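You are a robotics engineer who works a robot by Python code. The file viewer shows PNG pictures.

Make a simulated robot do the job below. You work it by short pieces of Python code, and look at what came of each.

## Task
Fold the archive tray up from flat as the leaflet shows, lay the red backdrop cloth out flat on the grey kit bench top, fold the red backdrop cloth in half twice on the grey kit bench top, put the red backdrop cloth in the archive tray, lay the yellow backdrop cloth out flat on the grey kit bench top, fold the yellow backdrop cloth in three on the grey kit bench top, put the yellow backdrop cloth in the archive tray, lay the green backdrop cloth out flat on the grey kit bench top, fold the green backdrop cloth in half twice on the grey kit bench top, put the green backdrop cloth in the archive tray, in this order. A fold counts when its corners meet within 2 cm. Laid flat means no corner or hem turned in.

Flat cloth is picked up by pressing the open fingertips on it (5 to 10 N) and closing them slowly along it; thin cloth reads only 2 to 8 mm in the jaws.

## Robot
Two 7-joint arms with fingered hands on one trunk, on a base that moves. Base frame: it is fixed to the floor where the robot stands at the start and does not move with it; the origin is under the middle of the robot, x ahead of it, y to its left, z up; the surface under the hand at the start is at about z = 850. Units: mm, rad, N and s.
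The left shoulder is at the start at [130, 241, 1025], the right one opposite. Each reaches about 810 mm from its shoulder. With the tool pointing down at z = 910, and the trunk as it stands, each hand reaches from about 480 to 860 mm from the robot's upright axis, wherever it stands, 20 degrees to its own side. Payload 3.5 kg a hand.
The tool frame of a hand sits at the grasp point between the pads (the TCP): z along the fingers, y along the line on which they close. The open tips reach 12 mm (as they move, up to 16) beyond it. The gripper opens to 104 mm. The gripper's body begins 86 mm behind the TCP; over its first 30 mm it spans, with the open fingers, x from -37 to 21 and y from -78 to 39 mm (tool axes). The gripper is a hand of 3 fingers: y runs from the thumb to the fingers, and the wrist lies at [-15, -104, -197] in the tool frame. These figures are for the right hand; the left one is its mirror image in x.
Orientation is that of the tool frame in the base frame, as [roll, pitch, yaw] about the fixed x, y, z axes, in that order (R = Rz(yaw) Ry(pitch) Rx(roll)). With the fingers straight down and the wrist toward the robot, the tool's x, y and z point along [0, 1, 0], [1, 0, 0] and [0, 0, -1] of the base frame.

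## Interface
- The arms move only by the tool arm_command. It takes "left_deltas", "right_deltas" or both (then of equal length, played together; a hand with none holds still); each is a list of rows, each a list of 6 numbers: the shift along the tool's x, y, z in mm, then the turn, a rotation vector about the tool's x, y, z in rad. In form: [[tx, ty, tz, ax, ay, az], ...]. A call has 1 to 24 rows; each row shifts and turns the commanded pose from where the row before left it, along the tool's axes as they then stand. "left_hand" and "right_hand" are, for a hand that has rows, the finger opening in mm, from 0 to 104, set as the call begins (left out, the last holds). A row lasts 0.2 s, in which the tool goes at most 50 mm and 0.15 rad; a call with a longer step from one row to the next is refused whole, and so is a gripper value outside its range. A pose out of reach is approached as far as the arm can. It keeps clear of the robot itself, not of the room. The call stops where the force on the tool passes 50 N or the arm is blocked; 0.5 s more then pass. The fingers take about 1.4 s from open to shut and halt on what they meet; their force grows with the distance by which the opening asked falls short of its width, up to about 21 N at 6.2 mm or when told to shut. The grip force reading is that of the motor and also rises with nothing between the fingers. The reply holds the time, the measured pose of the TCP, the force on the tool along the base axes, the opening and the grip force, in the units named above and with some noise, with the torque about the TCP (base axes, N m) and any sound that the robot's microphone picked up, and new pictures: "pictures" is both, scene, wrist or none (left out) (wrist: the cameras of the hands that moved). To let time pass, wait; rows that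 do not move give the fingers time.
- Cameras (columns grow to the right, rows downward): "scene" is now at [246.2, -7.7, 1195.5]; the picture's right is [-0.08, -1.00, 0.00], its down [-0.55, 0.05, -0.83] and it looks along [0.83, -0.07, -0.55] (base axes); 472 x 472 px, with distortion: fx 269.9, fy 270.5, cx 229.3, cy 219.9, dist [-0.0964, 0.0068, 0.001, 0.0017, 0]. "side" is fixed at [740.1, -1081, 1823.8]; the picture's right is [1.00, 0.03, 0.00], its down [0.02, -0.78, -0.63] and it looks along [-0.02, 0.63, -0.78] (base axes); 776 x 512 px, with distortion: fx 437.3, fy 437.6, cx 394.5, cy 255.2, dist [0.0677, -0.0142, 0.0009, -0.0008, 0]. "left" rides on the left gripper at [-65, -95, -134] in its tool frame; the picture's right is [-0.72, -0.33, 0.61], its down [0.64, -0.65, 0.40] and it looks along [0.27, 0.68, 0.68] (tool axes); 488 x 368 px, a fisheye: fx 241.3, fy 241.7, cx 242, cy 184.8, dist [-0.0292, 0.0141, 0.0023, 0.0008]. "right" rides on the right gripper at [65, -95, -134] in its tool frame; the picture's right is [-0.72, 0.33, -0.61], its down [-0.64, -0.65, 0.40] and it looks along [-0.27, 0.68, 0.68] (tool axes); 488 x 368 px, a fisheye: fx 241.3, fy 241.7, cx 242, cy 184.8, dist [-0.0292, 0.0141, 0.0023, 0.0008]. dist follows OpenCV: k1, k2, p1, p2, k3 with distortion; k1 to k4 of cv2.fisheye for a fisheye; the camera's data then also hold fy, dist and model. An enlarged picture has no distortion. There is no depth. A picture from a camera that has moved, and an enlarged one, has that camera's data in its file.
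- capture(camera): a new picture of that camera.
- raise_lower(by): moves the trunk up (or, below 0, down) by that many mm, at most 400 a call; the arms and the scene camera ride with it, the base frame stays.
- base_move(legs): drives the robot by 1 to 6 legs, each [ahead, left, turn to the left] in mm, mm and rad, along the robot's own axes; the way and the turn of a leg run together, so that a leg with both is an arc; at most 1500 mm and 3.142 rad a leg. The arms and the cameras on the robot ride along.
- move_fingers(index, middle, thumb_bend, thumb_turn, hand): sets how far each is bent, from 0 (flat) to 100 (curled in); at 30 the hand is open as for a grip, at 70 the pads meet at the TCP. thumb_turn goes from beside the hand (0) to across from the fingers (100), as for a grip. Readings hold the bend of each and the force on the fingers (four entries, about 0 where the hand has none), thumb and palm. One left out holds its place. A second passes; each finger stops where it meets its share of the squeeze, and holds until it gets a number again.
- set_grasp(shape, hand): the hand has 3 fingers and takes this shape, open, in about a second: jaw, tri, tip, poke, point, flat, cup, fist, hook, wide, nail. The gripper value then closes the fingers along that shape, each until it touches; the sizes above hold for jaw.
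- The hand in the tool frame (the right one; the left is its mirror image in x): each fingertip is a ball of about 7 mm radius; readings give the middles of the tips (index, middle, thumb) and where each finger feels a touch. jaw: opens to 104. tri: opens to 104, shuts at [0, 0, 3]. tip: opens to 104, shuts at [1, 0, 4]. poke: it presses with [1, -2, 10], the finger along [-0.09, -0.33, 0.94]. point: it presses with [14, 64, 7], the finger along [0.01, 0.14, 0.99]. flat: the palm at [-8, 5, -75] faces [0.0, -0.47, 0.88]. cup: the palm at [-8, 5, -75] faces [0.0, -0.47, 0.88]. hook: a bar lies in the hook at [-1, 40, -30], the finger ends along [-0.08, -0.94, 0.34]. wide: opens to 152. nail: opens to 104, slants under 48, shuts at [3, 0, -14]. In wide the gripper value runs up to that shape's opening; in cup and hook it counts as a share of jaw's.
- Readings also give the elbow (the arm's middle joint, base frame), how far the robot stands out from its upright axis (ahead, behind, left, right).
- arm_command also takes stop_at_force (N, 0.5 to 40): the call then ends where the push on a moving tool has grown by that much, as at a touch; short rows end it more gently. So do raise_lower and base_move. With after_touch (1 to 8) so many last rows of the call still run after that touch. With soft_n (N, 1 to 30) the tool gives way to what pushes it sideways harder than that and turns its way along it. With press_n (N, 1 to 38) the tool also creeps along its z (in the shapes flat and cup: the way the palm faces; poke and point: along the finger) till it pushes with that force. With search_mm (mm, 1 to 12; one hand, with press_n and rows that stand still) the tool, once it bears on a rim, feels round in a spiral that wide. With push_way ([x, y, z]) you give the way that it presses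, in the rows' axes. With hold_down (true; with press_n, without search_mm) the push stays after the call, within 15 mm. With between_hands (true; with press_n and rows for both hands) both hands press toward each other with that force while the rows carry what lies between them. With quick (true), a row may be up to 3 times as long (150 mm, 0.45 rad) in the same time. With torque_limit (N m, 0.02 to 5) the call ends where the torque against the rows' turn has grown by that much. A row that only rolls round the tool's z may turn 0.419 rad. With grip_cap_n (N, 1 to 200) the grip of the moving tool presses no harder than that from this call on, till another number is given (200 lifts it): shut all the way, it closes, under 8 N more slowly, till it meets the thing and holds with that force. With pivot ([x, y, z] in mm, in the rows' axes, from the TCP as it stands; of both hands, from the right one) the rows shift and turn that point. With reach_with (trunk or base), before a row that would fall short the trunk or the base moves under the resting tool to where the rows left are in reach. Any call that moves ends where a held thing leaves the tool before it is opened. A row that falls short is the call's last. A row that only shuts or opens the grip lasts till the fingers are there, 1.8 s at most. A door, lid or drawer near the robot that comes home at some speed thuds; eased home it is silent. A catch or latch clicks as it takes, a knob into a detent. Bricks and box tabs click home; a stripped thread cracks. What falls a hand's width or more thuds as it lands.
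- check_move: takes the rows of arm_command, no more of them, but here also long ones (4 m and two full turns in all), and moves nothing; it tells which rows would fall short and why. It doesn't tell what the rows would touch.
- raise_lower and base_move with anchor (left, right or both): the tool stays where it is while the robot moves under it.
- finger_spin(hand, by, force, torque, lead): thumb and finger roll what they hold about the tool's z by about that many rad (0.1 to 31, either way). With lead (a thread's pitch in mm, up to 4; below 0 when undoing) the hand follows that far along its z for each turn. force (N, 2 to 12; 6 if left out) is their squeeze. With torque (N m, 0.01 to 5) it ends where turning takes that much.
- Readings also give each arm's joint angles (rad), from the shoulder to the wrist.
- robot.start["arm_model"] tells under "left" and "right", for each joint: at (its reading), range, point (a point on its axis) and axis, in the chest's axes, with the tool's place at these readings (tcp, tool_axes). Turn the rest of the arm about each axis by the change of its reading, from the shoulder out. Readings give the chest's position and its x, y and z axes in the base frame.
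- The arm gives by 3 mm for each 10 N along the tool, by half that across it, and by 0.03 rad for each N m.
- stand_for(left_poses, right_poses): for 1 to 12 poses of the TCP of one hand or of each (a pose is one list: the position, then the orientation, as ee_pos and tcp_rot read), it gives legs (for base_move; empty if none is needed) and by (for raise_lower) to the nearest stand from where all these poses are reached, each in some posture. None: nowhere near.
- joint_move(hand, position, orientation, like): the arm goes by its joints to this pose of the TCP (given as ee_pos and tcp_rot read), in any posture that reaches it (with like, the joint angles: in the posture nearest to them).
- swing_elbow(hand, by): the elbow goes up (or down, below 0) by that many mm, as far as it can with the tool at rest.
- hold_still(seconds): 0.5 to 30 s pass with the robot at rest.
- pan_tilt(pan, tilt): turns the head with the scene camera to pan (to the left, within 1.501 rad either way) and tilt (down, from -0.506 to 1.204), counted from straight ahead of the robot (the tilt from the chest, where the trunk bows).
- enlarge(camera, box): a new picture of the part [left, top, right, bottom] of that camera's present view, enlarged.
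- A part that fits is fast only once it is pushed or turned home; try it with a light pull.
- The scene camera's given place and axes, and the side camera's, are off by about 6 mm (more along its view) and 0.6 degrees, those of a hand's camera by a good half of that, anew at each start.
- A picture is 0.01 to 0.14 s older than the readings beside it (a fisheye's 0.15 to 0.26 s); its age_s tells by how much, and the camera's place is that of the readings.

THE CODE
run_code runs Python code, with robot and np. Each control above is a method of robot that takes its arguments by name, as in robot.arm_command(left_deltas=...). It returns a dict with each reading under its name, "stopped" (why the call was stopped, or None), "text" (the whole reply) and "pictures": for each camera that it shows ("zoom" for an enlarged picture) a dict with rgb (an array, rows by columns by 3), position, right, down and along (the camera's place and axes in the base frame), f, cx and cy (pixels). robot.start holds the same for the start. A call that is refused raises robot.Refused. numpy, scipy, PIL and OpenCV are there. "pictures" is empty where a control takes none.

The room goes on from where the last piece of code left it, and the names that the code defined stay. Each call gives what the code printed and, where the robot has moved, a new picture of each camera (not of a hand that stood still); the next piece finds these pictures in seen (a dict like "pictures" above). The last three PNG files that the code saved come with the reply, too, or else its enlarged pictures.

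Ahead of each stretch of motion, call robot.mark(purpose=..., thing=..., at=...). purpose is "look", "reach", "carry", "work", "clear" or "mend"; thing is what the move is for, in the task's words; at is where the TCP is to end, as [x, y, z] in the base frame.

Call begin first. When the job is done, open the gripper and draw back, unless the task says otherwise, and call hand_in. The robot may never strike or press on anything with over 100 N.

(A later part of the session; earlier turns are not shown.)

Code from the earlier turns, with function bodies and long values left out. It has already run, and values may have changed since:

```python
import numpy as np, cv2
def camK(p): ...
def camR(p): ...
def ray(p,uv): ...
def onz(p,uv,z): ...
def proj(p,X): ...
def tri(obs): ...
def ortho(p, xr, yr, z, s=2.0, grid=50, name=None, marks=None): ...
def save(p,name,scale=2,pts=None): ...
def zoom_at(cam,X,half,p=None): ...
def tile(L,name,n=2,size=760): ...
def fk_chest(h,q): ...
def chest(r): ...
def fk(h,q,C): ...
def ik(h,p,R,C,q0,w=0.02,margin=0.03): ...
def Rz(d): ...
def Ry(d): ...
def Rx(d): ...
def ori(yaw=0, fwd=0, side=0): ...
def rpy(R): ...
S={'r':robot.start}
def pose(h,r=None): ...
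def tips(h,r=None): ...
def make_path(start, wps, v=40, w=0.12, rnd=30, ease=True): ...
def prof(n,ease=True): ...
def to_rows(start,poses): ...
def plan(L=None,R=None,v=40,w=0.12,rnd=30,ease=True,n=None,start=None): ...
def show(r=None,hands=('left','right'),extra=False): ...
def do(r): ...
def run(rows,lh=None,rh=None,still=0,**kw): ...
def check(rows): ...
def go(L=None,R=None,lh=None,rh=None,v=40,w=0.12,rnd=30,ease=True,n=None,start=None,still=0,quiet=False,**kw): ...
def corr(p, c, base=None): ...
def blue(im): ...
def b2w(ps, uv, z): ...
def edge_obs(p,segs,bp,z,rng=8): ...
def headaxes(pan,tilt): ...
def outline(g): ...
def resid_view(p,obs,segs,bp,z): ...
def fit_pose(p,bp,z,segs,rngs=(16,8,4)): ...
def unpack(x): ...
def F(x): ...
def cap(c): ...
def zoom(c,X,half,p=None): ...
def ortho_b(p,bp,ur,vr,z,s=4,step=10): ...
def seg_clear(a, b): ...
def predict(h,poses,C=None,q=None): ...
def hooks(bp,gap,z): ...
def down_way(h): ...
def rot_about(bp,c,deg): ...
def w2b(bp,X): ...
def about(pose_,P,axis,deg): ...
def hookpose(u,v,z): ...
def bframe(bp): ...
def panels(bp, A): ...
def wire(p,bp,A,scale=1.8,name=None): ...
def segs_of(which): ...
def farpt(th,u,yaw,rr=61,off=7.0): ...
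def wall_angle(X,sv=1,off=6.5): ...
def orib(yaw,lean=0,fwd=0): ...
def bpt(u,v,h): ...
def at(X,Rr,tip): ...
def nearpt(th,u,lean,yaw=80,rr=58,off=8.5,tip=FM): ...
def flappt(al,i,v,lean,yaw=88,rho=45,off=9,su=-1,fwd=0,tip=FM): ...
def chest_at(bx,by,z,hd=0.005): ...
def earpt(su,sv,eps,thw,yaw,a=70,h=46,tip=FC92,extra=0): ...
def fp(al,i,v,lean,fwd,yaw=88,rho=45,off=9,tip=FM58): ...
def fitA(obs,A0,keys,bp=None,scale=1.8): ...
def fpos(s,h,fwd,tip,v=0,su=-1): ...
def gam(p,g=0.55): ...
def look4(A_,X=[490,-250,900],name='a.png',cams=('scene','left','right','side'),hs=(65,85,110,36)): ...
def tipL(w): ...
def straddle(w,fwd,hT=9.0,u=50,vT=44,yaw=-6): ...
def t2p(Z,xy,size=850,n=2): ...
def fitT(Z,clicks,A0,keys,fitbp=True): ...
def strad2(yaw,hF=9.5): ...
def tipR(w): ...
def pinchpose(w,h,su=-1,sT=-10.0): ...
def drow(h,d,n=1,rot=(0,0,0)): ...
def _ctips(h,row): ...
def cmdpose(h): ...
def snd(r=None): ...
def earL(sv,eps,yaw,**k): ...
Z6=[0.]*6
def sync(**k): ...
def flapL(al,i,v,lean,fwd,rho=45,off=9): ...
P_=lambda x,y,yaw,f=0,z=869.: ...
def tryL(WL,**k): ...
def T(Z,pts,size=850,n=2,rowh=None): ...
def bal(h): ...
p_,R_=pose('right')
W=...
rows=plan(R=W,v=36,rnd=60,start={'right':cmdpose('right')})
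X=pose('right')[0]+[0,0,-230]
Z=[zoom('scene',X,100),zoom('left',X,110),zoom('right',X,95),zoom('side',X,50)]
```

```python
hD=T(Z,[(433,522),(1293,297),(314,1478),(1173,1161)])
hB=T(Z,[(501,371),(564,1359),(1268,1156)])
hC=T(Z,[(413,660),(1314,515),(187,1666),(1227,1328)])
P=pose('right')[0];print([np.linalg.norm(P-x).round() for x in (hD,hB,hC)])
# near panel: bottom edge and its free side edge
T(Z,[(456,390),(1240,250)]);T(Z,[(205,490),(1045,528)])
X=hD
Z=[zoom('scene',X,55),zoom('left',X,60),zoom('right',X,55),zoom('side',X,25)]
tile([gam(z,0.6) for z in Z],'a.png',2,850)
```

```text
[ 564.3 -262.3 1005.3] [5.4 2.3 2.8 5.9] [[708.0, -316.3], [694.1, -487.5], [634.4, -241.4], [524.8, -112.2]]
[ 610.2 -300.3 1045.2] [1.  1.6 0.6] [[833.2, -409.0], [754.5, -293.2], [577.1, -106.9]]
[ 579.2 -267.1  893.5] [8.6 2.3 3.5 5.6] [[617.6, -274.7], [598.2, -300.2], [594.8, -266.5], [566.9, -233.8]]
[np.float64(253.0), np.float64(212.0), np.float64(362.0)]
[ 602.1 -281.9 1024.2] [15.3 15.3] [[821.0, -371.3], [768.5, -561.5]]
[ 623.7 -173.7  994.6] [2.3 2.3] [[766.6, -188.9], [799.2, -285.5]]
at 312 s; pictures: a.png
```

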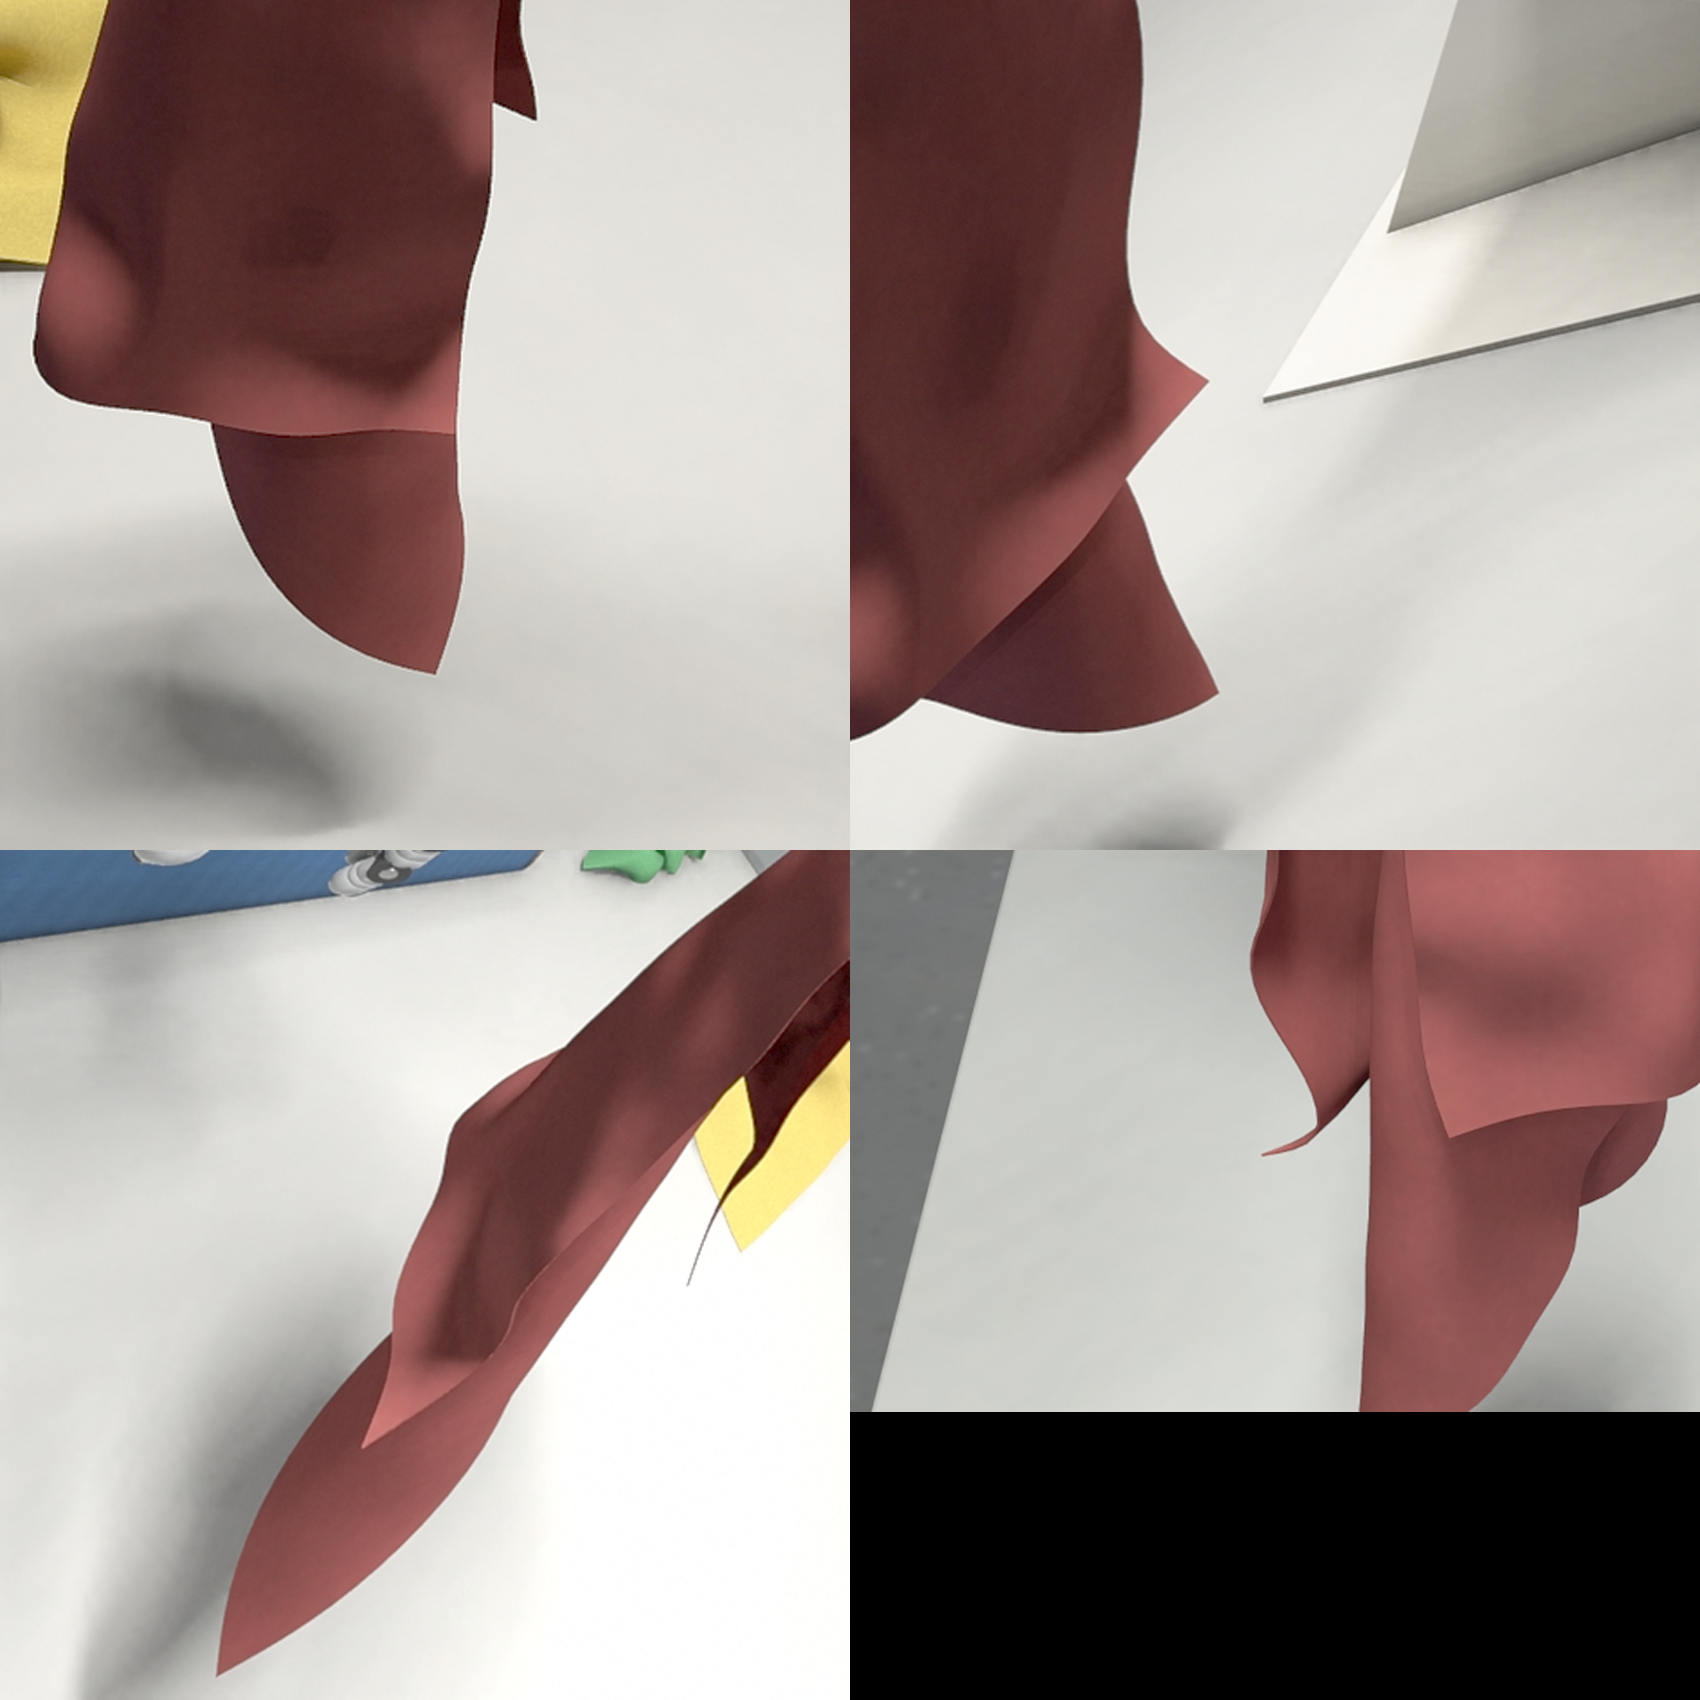

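```python
hD=T(Z,[(455,434),(1208,381),(362,1447),(1262,1155)])
T(Z,[(460,345),(1136,310),(490,1350),(1318,1125)])
T(Z,[(290,435),(1100,515)])
T(Z,[(436,674),(1219,693),(217,1676)])
cL=cmdpose('left')
for yaw,f in ((0,85),(-10,80),(-20,75),(10,80)):
    Rr=ori(yaw,f);G_=hD+[17,12,2]
    W=[(np.array([520,-130,1005.]),ori(-20,45)),(G_-75*Rr[:,2],Rr),(G_,Rr)]
    predict('left',W)
    rows=plan(L=W,v=36,w=0.14,start={'left':cL});print(yaw,f,len(rows['left']),robot.check_move(left_deltas=rows['left'])['text'][:200])
```

```text
[ 560.1 -266.3 1004.2] [1.  0.1 1.4 0.6] [[691.9, -326.9], [680.8, -497.2], [628.7, -241.6], [526.1, -115.4]]
[ 575.3 -271.4 1019.4] [3.5 0.9 3.9 0.5] [[728.9, -342.0], [746.7, -568.8], [669.9, -245.4], [540.5, -103.2]]
[ 567.7 -232.4 1004. ] [0.2 0.2] [[703.9, -276.1], [696.0, -424.2]]
[ 573.8 -273.8  901.8] [1.3 0.4 1.1] [[608.3, -291.1], [599.2, -318.4], [592.7, -268.3]]
left [ 520. -130. 1005.] err 0.0 0.0 q [1.8, 0.26, -2.05, 2.48, -0.09, -1.84, 1.96] elbow [ 469.5  175.1 1169.9] wrist [ 324.8  -42.8 1070.7] leaflet 346
left [ 502.4 -254.3 1012.8] err 0.0 0.0 q [1.04, -0.25, -1.92, 1.58, -1.23, -1.98, 1.44] elbow [385.9  21.7 974.6] wrist [ 296.9 -239.   926. ] leaflet 224
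left [ 577.1 -254.3 1006.2] err 0.0 0.0 q [1.09, -0.22, -1.83, 1.41, -1.14, -1.82, 1.63] elbow [398.9  31.4 985.3] wrist [ 371.6 -239.1  919.4] leaflet 222
0 85 15 left hand would fall short: row 7, 8, 9, 10, 11, 12 (row 7: the arm would meet the robot's body; short by 13.0 mm and 0.087 rad; another posture of the arm reaches the last pose; with reach_with the r
left [ 520. -130. 1005.] err 0.0 0.0 q [1.8, 0.26, -2.05, 2.48, -0.09, -1.84, 1.96] elbow [ 469.5  175.1 1169.9] wrist [ 324.8  -42.8 1070.7] leaflet 346
left [ 504.4 -241.5 1019.3] err 0.0 0.0 q [1.21, -0.14, -1.98, 1.84, -1.04, -1.98, 1.53] elbow [ 422.    54.7 1007.3] wrist [ 297.9 -189.6  950.7] leaflet 237
left [ 577.1 -254.3 1006.2] err 0.0 0.0 q [1.24, -0.12, -1.92, 1.61, -0.96, -1.79, 1.72] elbow [ 427.8   60.4 1014.5] wrist [ 370.6 -202.5  937.6] leaflet 222
-10 80 14 left hand would fall short: row 7, 8, 9, 10, 11 (row 7: the arm would meet the robot's body; short by 13.0 mm and 0.087 rad; another posture of the arm reaches the last pose; with reach_with the robot
left [ 520. -130. 1005.] err 0.0 0.0 q [1.8, 0.26, -2.05, 2.48, -0.09, -1.84, 1.96] elbow [ 469.5  175.1 1169.9] wrist [ 324.8  -42.8 1070.7] leaflet 346
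left [ 509.1 -229.5 1025.7] err 0.0 0.0 q [1.45, -0.06, -2.09, 2.05, -0.8, -1.98, 1.73] elbow [ 455.6   79.5 1067.9] wrist [ 309.8 -140.8  975.8] leaflet 249
left [ 577.1 -254.3 1006.2] err 0.0 0.0 q [1.45, -0.06, -2.05, 1.78, -0.74, -1.76, 1.9] elbow [ 455.5   79.  1067.7] wrist [ 377.9 -165.6  956.4] leaflet 222
-20 75 13 left hand would fall short: row 7, 8, 9, 10 (row 7: the arm would meet the robot's body; short by 14.0 mm and 0.087 rad; another posture of the arm reaches the last pose; with reach_with the robot loo
left [ 520. -130. 1005.] err 0.0 0.0 q [1.8, 0.26, -2.05, 2.48, -0.09, -1.84, 1.96] elbow [ 469.5  175.1 1169.9] wrist [ 324.8  -42.8 1070.7] leaflet 346
left [ 504.4 -267.1 1019.3] err 0.3 0.002 q [0.86, -0.37, -1.72, 1.42, -1.35, -1.91, 1.31] elbow [343.  -13.2 953.7] wrist [ 292.6 -288.4  950.6] leaflet 212
left [ 577.1 -254.3 1006.2] err 0.0 0.0 q [0.92, -0.31, -1.63, 1.3, -1.27, -1.79, 1.47] elbow [362.8   2.5 961.4] wrist [ 365.4 -276.2  937.6] leaflet 214
10 80 15 left hand would fall short: row 7, 8, 9, 10, 11, 12 (row 7: the arm would meet the robot's body; short by 17.0 mm and 0.105 rad; another posture of the arm reaches the last pose; with reach_with the r
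at 312 s; pictures: scene, side
```

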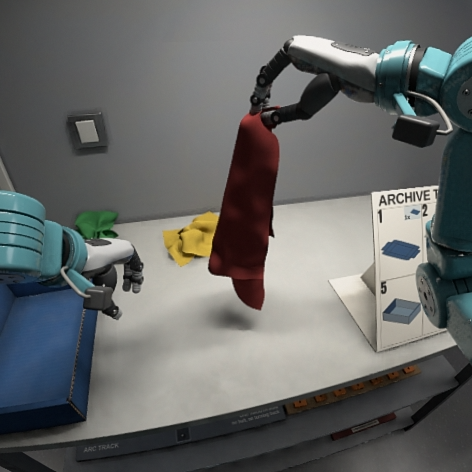

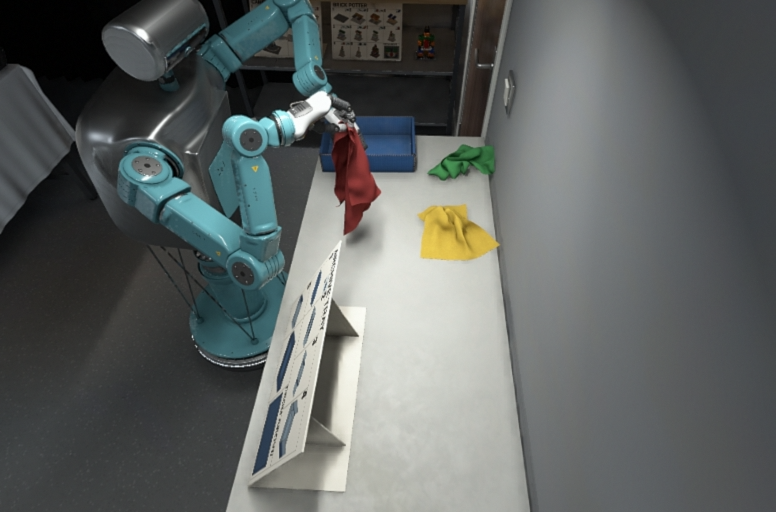

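```python
cR=cmdpose('right')
WR=[(np.array([668,-172,1262.]),ori(-5,45))]
Rr=ori(-30,80);G_=np.array([648,-137,1012.])
WL=[(G_-105*Rr[:,2],Rr)]
predict('right',WR);predict('left',WL+[(G_,Rr)])
rows=plan(L=WL,R=WR,v=30,w=0.12,start={'left':cL,'right':cR});print(len(rows['left']),check(rows))
r2=plan(L=WL+[(G_,Rr)],v=30,w=0.13,start={'left':cL});print(robot.check_move(left_deltas=r2['left'])['text'][:200])
```

```text
right [ 668. -172. 1262.] err 0.0 0.0 q [1.56, 0.1, -0.79, 1.93, -0.02, -1.91, 0.8] elbow [ 474.4 -367.5 1131.8] wrist [ 454.2 -168.6 1327.6] leaflet 165
left [ 558.4  -85.3 1030.2] err 0.0 0.0 q [1.66, 0.51, -2.36, 2.24, -1.11, -1.7, 2.14] elbow [ 441.6  253.2 1125. ] wrist [382.1  34.  961.7] leaflet 390
left [ 648. -137. 1012.] err 0.0 0.0 q [1.63, 0.34, -2.24, 1.84, -0.97, -1.52, 2.33] elbow [ 459.5  202.2 1115.9] wrist [471.6 -17.7 943.4] leaflet 349
14 every row is in reach
left fingertips at the last pose, as now bent (base frame): [[563.0, -95.0, 1054.0], [571.0, -80.0, 1054.0], [557.0, -85.0, 1004.0]]
right fingertips at the last pose, as now bent (base frame): [[676.0, -165.0, 1265.0], [674.0, -184.0, 1265.0], [665.0, -169.0, 1257.0]]
every row is in reach
left fingertips at the last pose, as now bent (base frame): [[652.0, -146.0, 1036.0], [661.0, -132.0, 1036.0], [647.0, -136.0, 986.0]]
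at 312 s; pictures: scene, side
```

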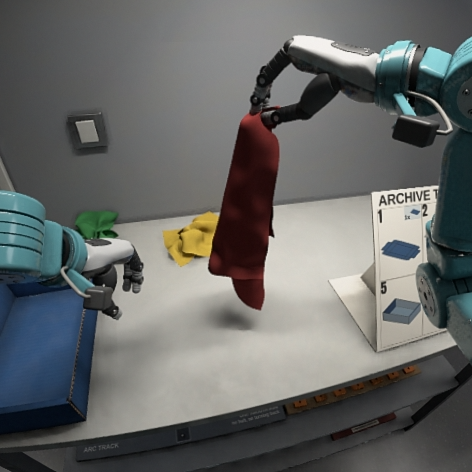

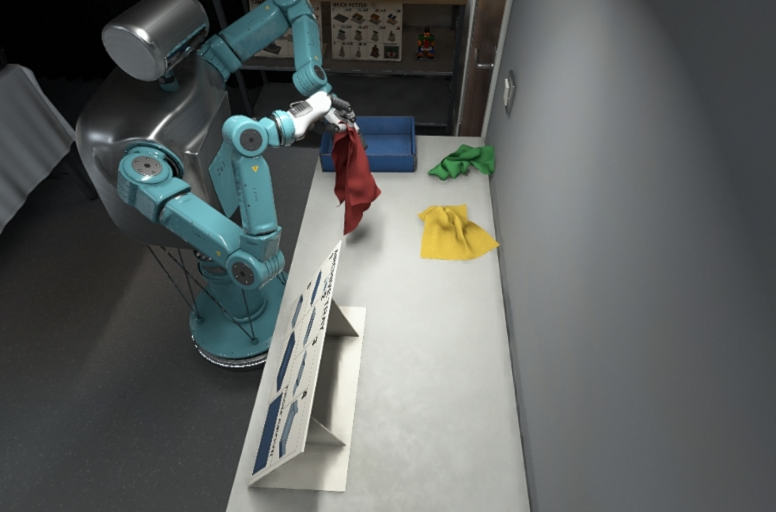

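```python
WR=[(np.array([668,-192,1292.]),ori(-5,48))]
G_=np.array([648,-157,1042.]);WL=[(G_-105*Rr[:,2],Rr)]
rows=plan(L=WL,R=WR,v=30,w=0.12,start={'left':cL,'right':cR});print(len(rows['left']),check(rows))
robot.mark(purpose='reach',thing='red backdrop cloth',at=WL[0][0].round().tolist())
run(rows,lh=44);show(S['r'],extra=True)
```

```text
14 every row is in reach
left fingertips at the last pose, as now bent (base frame): [[563.0, -114.0, 1084.0], [571.0, -100.0, 1084.0], [557.0, -104.0, 1034.0]]
right fingertips at the last pose, as now bent (base frame): [[675.0, -184.0, 1295.0], [674.0, -203.0, 1295.0], [665.0, -189.0, 1287.0]]
t 316.3 stopped: None base [95.4, -116.8, 0.001]
  left [ 560.1 -104.9 1059.5] z [ 0.8 -0.5 -0.2] y [ 0.1 -0.1  1. ] F [-0.9, -0.5, 0.6] w 42.3 g 0.0 ff [0.1, 0.0, 0.0, 0.0, 0.0, 0.1]
    q [1.534, 0.588, -2.08, 2.288, -1.086, -1.501, 1.977] elbow [426.8, 269.9, 1096.5] tips [[564.4, -114.5, 1087.7], [573.0, -99.7, 1087.1], [558.5, -103.7, 1029.4]]
  right [ 667.4 -192.1 1294. ] z [ 0.7 -0.1 -0.7] y [ 0.7 -0.1  0.7] F [1.2, 0.0, -0.6] w 4.2 g 20.9 ff [0.0, 0.1, 0.0, 0.0, 0.0, 0.0]
    q [1.663, 0.201, -0.817, 1.951, 0.098, -1.878, 0.859] elbow [472.1, -396.3, 1162.3] tips [[674.6, -184.7, 1298.0], [674.6, -203.6, 1298.1], [664.8, -188.6, 1288.3]]
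   left joints allow a turn about the tool's z of : [3.142, -2.269]
   right joints allow a turn about the tool's z of : [0.175, -3.84]
at 317 s; pictures: scene, right, left, side
```

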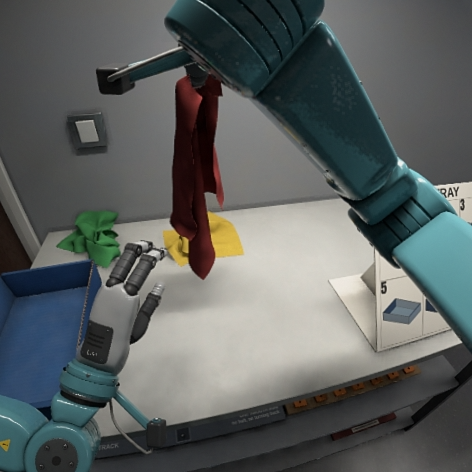

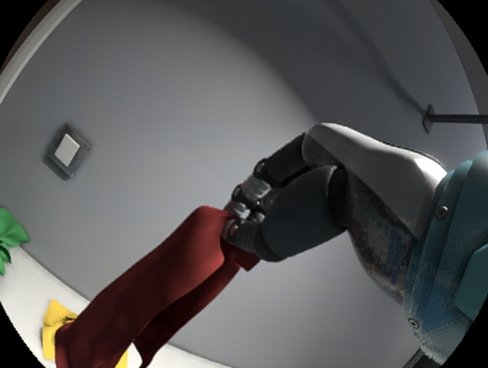

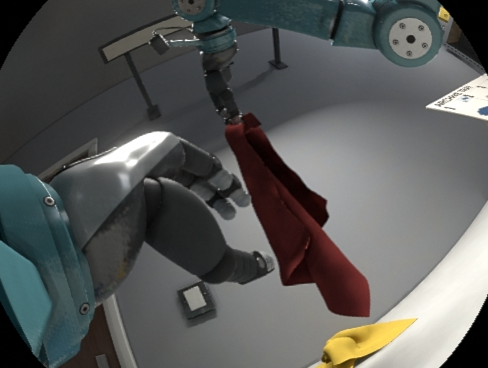

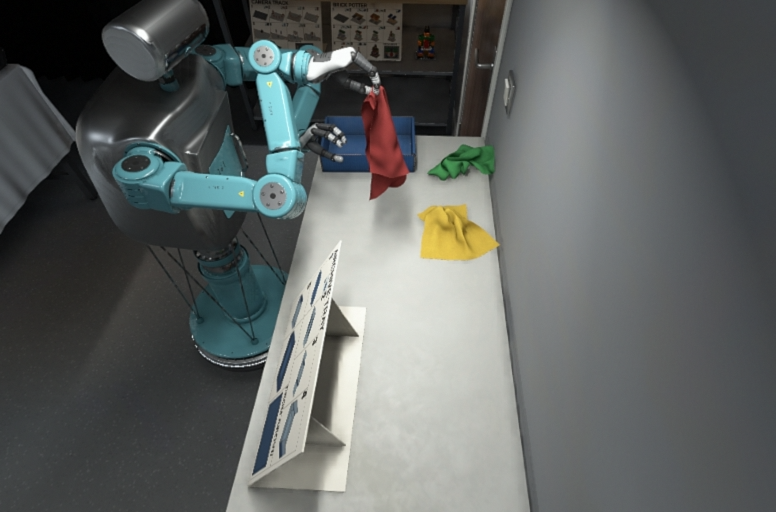

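```python
X=np.array([632,-160,1040.])
Z=[zoom('scene',X,55),zoom('left',X,65),zoom('right',X,60),zoom('side',X,25)]
tile([gam(z,0.6) for z in Z],'a.png',2,850)
```

```text
at 318 s; pictures: a.png
```

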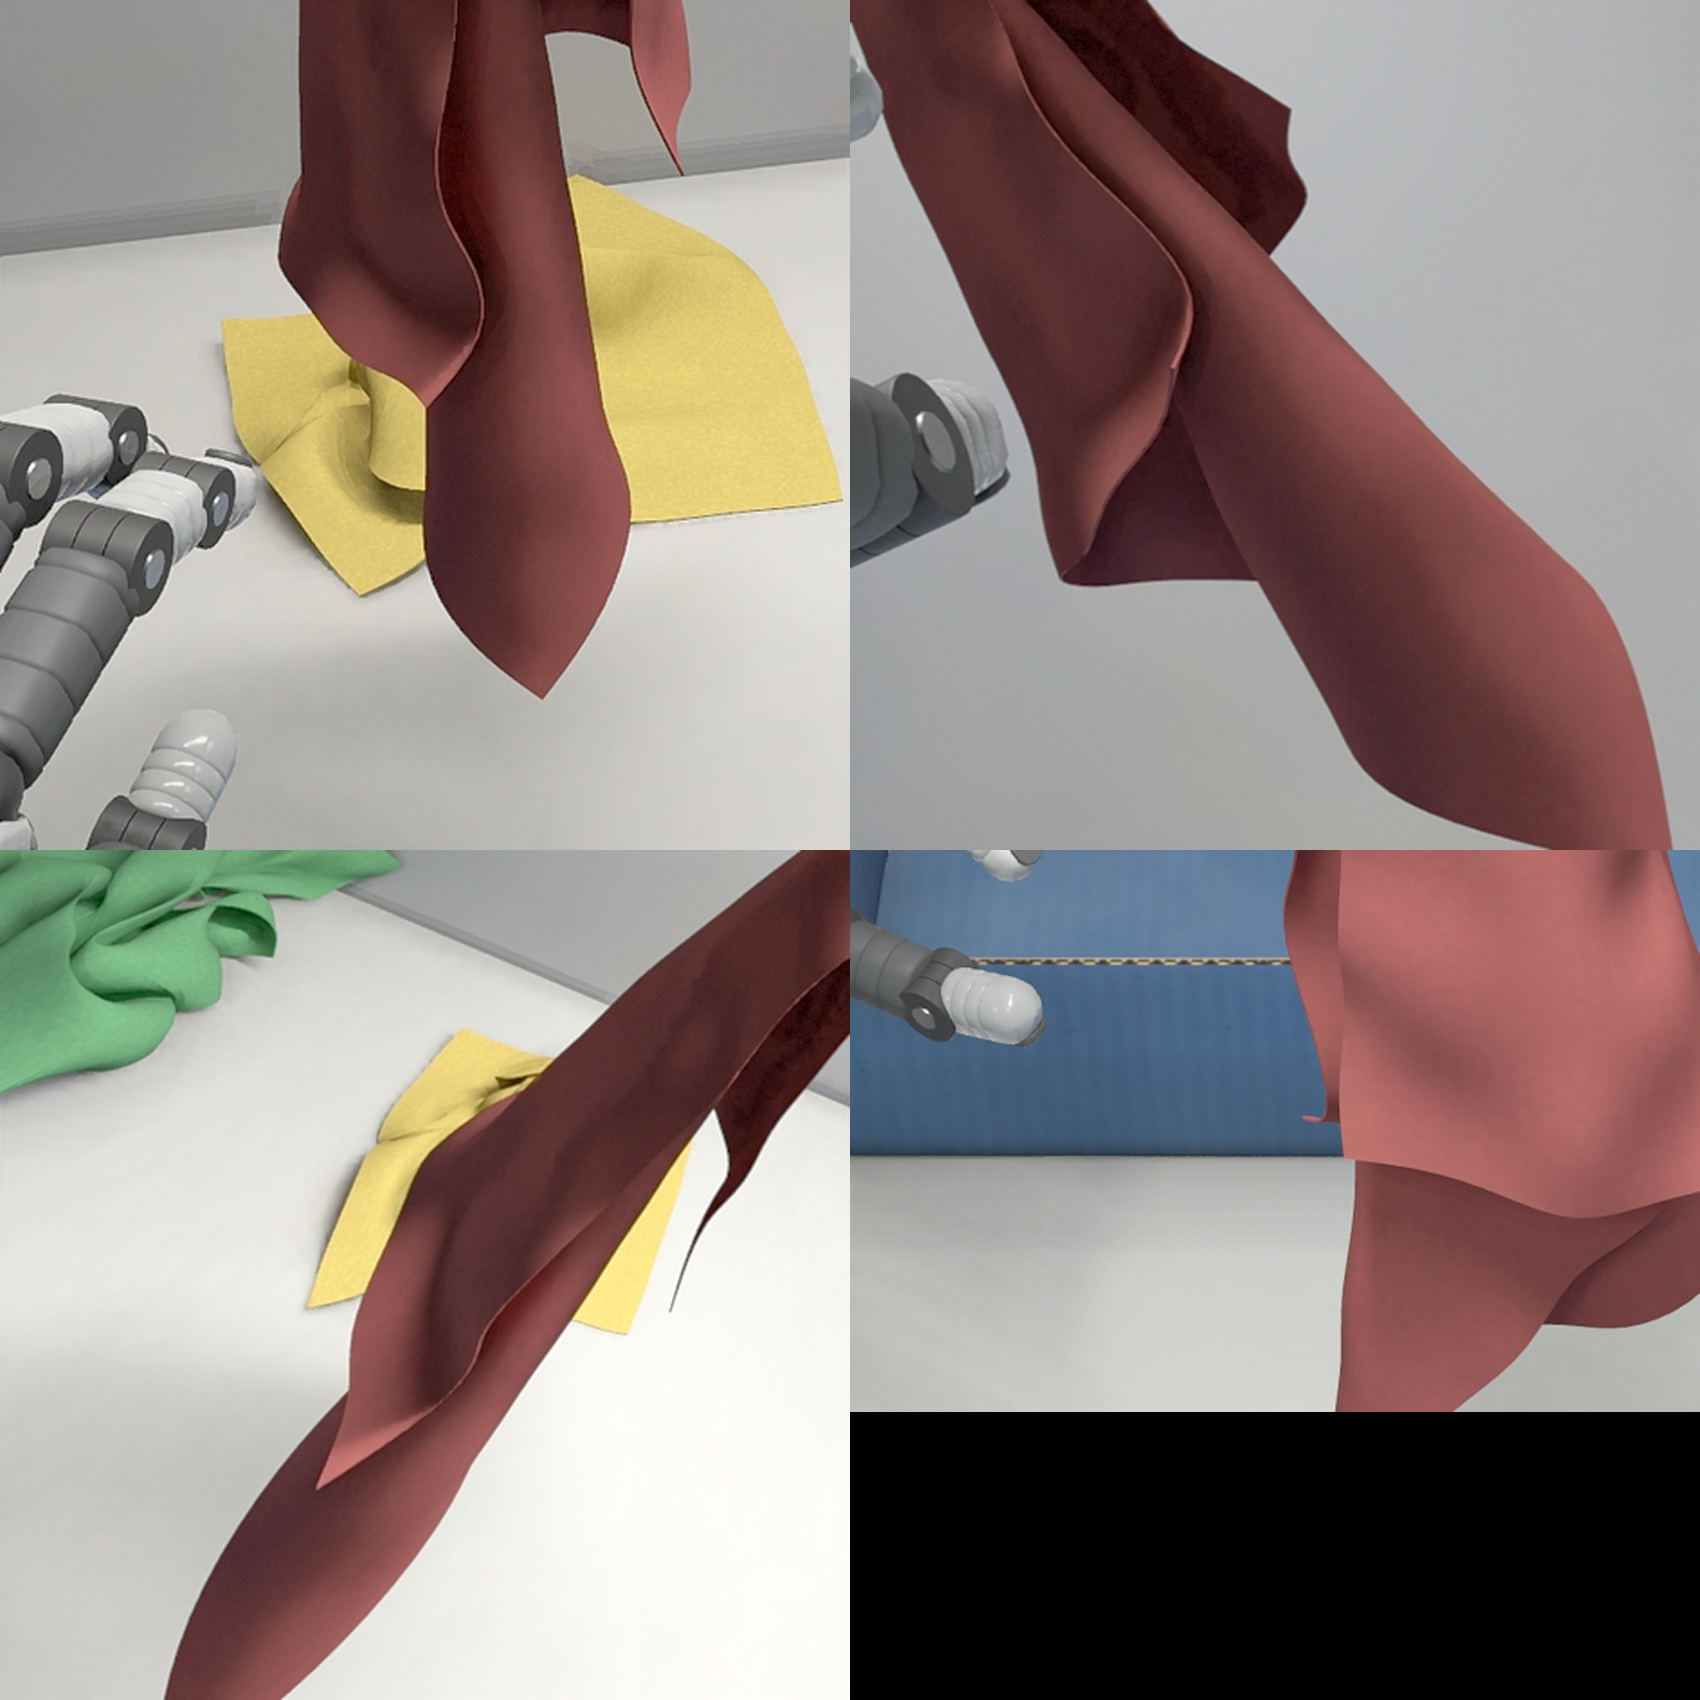

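```python
hD=T(Z,[(428,406),(1173,368),(318,1489),(1303,1117)])
def edge3(Za,pa,Zb,pb,Z):
    # pa, pb: polylines (tile px) of one edge in two views -> 3D points
    def px(pts):
        pts=np.array(pts,float);i=int(pts[0,1]//850)*2+int(pts[0,0]//850);z=Z[i];k=z['rgb'].shape[1]/850
        return z,(pts%850+.5)*k-.5
    za,ua=px(pa);zb,ub=px(pb)
    ub=np.vstack([ub[i]+(ub[i+1]-ub[i])*np.linspace(0,1,15)[:,None] for i in range(len(ub)-1)])
    out=[]
    for u in ua:
        c=[tri([(za,u),(zb,v_)]) for v_ in ub];j=int(np.argmin([x[1][0] for x in c]));out.append(c[j][0]);print(np.round(c[j][0],1),round(c[j][1][0],1))
    return np.array(out)
print('AD');eAD=edge3(0,[(455,370),(478,335),(481,290),(455,235),(437,180)],0,[(318,1489),(400,1432),(445,1400),(478,1355),(490,1325),(560,1255),(640,1180)],Z)
print('DC');eDC=edge3(0,[(400,381),(360,358),(320,318),(282,265)],0,[(318,1489),(345,1420),(352,1340),(375,1270),(410,1190),(440,1150)],Z)
Z0=Z
do(robot.hold_still(seconds=1.3))
Z=[zoom('scene',X,55),zoom('left',X,65),zoom('right',X,60),zoom('side',X,25)]
tile([cv2.addWeighted(gam(a,0.6)['rgb'],.35,gam(b,0.6)['rgb'],.65,0) for a,b in zip(Z0,Z)],'a.png',2,850)
```

```text
[ 637.7 -157.7 1042.5] [0.9 1.8 1.  0.1] [[874.3, -171.4], [-178.3, 82.0], [729.3, -189.7], [612.3, 67.8]]
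AD
[ 642.2 -165.6 1047.2] 0.2
[ 644.7 -171.4 1054.1] 0.1
[ 644.  -172.9 1066.9] 0.1
[ 631.2 -167.3 1091.2] 0.0
[ 624.9 -164.2 1109.3] 0.0
DC
[ 657.4 -153.5 1034.4] 0.1
[ 668.4 -145.4 1034.4] 0.1
[ 693.7 -137.4 1029.3] 0.0
[ 702.  -130.8 1041.1] 0.8
at 320 s; pictures: scene, side, a.png
```

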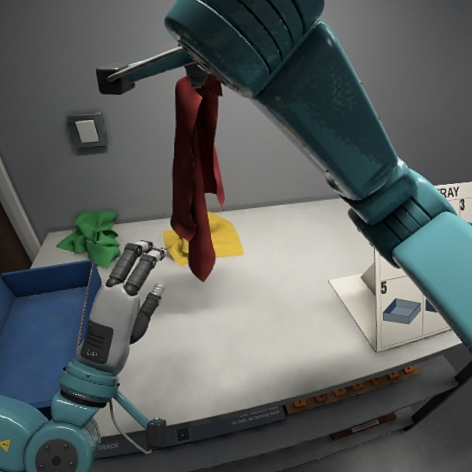

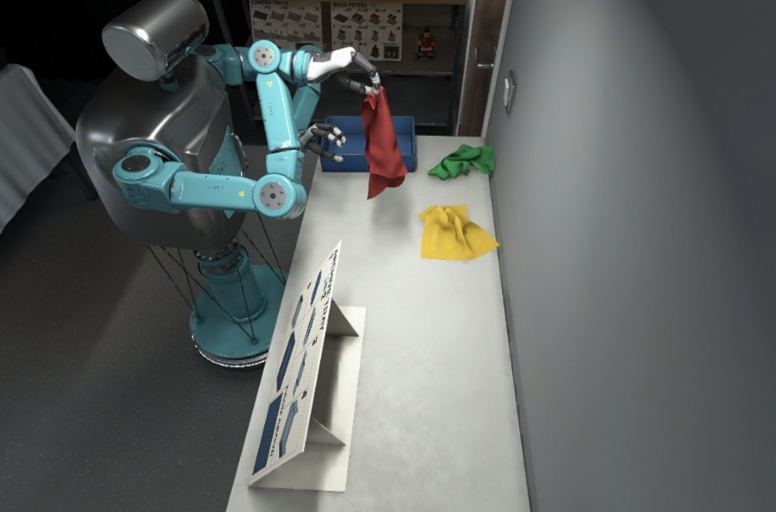

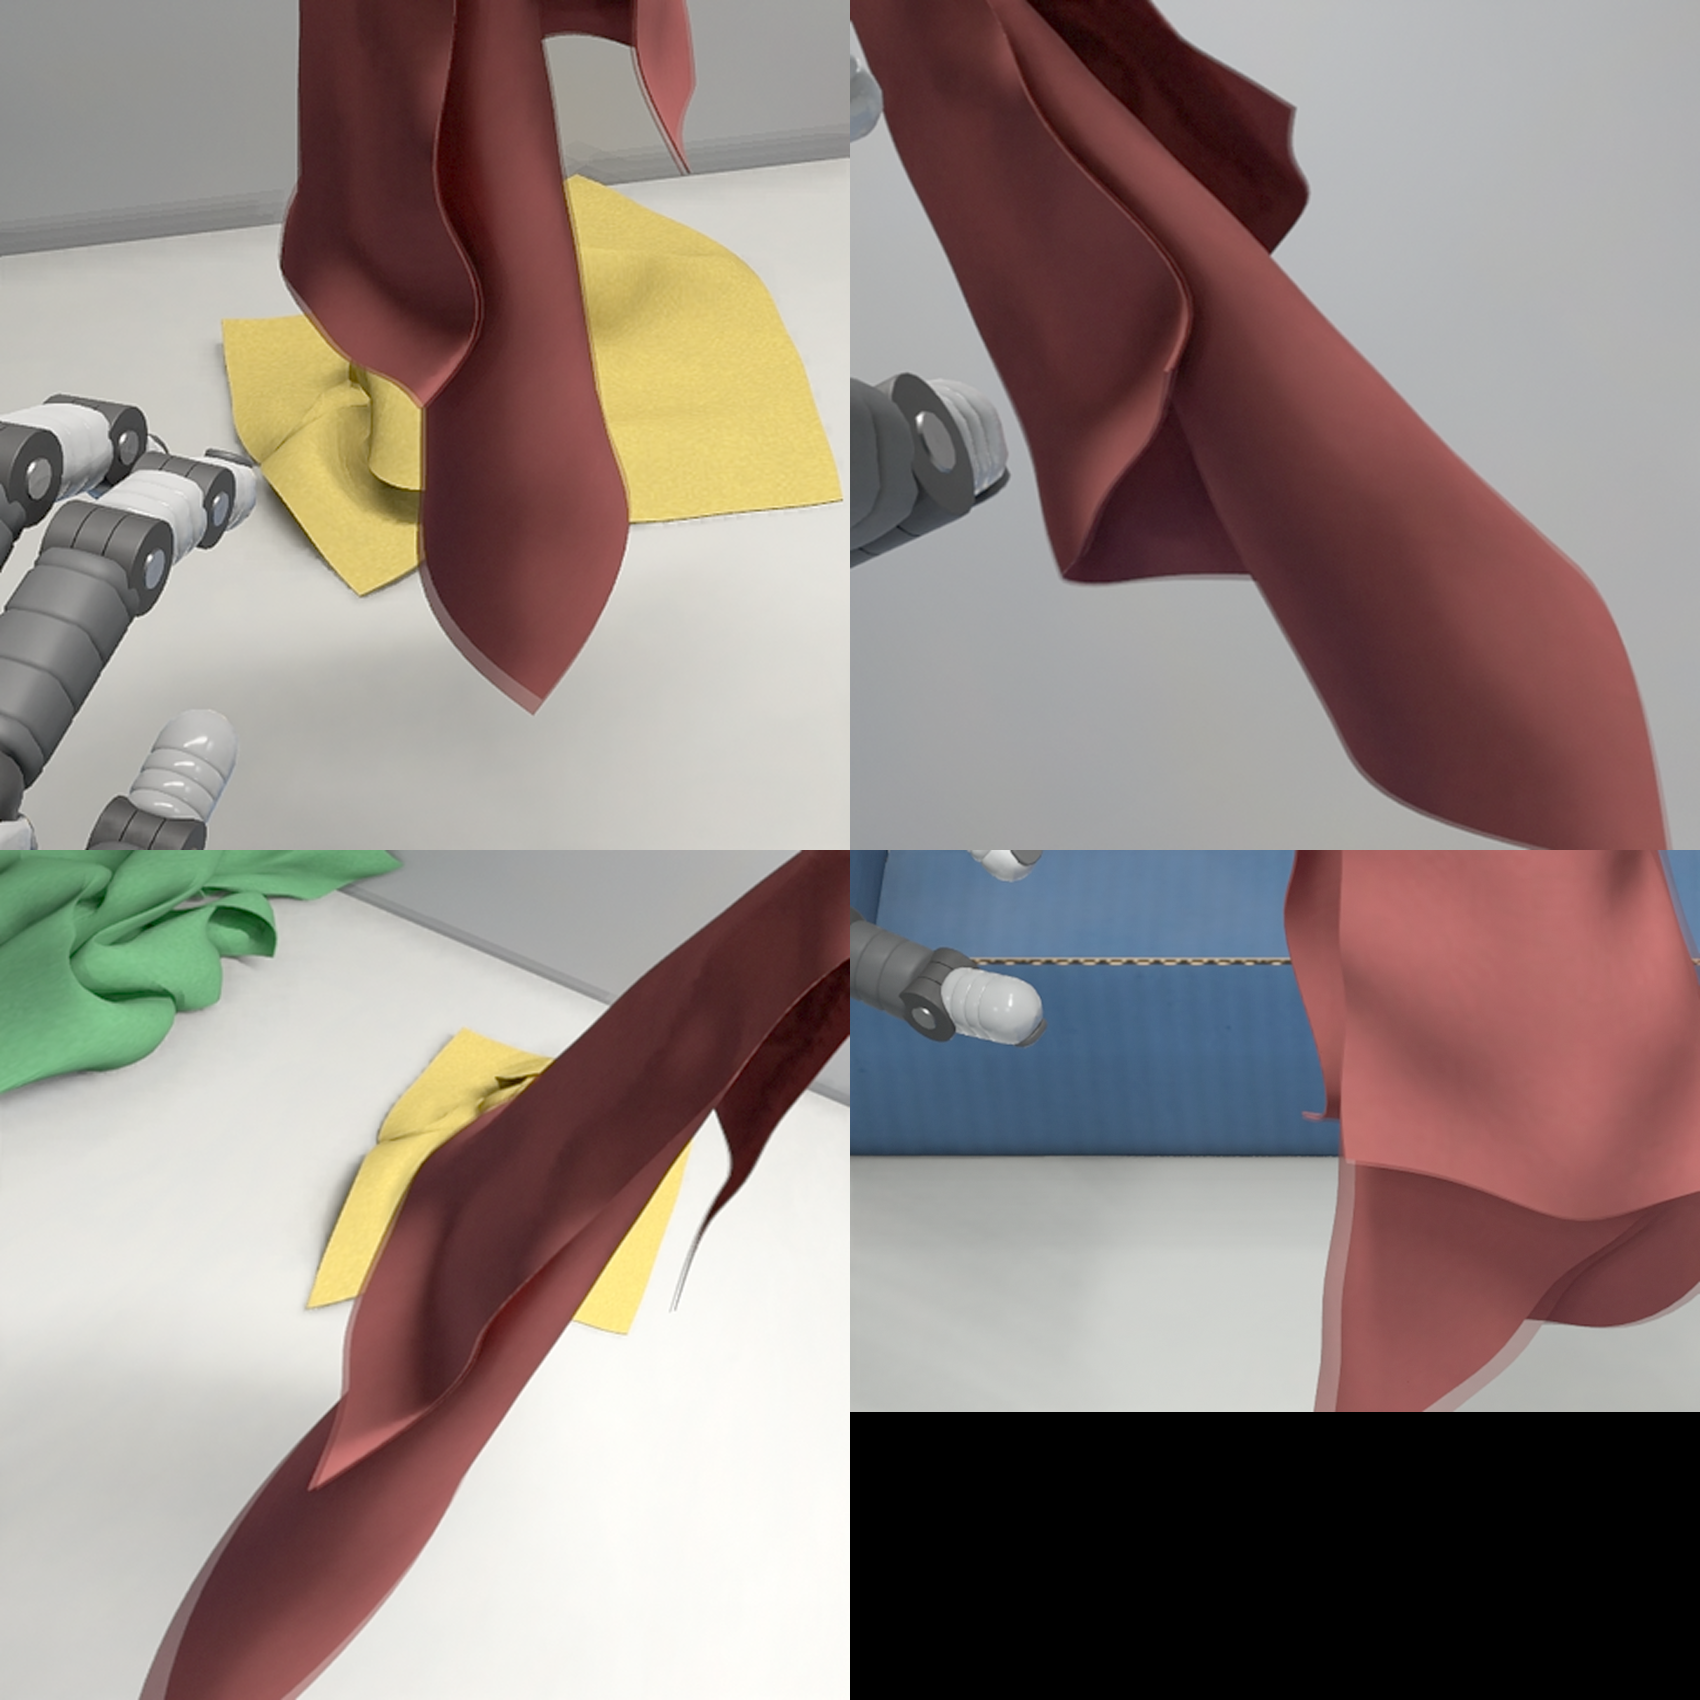

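```python
def frame(z,y):
    z=np.array(z,float);z/=np.linalg.norm(z);y=np.array(y,float);y=y-(y@z)*z;y/=np.linalg.norm(y);return np.c_[np.cross(y,z),y,z]
Rr=frame([0.88,-0.46,-0.10],[0.05,0.58,0.8])
G_=np.array([657,-163.5,1048.5])
WL=[(G_-45*Rr[:,2],Rr),(G_,Rr)]
predict('left',WL)
rows=plan(L=WL,v=24,w=0.13,rnd=15,start={'left':cmdpose('left')});print(len(rows['left']));t_=robot.check_move(left_deltas=rows['left'])['text'];print(t_)
if 'every row' in t_:
    robot.mark(purpose='reach',thing='red backdrop cloth',at=G_.round().tolist())
    run(rows);show(S['r'],('left',),extra=True)
    X=G_
    Z=[zoom('scene',X,40),zoom('left',X,55),zoom('right',X,45),zoom('side',X,20)]
    tile([gam(z,0.6) for z in Z],'a.png',2,850)
```

```text
left [ 617.3 -142.8 1053. ] err 0.0 0.0 q [1.29, 0.3, -1.78, 1.96, -0.94, -1.7, 2.33] elbow [ 436.5  184.8 1030. ] wrist [413.2 -89.2 978.8] leaflet 334
left [ 657.  -163.5 1048.5] err 0.0 0.0 q [1.3, 0.23, -1.75, 1.78, -0.9, -1.6, 2.41] elbow [ 442.3  163.3 1033.3] wrist [ 452.8 -110.   974.3] leaflet 320
9
every row is in reach
left fingertips at the last pose, as now bent (base frame): [[668.0, -156.0, 1075.0], [674.0, -143.0, 1065.0], [649.0, -179.0, 1024.0]]
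t 322.1 stopped: None base [95.4, -116.8, 0.001]
  left [ 656.3 -162.3 1048.2] z [ 0.9 -0.5 -0.1] y [0.3 0.5 0.8] F [-0.5, 0.1, -0.7] w 42.3 g 0.1 ff [0.1, 0.1, 0.0, 0.0, 0.1, 0.0]
    q [1.311, 0.225, -1.756, 1.773, -0.892, -1.602, 2.416] elbow [445.0, 162.8, 1031.3] tips [[667.1, -154.8, 1075.3], [672.8, -142.3, 1065.0], [649.2, -177.7, 1023.2]]
   left joints allow a turn about the tool's z of : [3.316, -2.094]
at 323 s; pictures: scene, left, side, a.png
```

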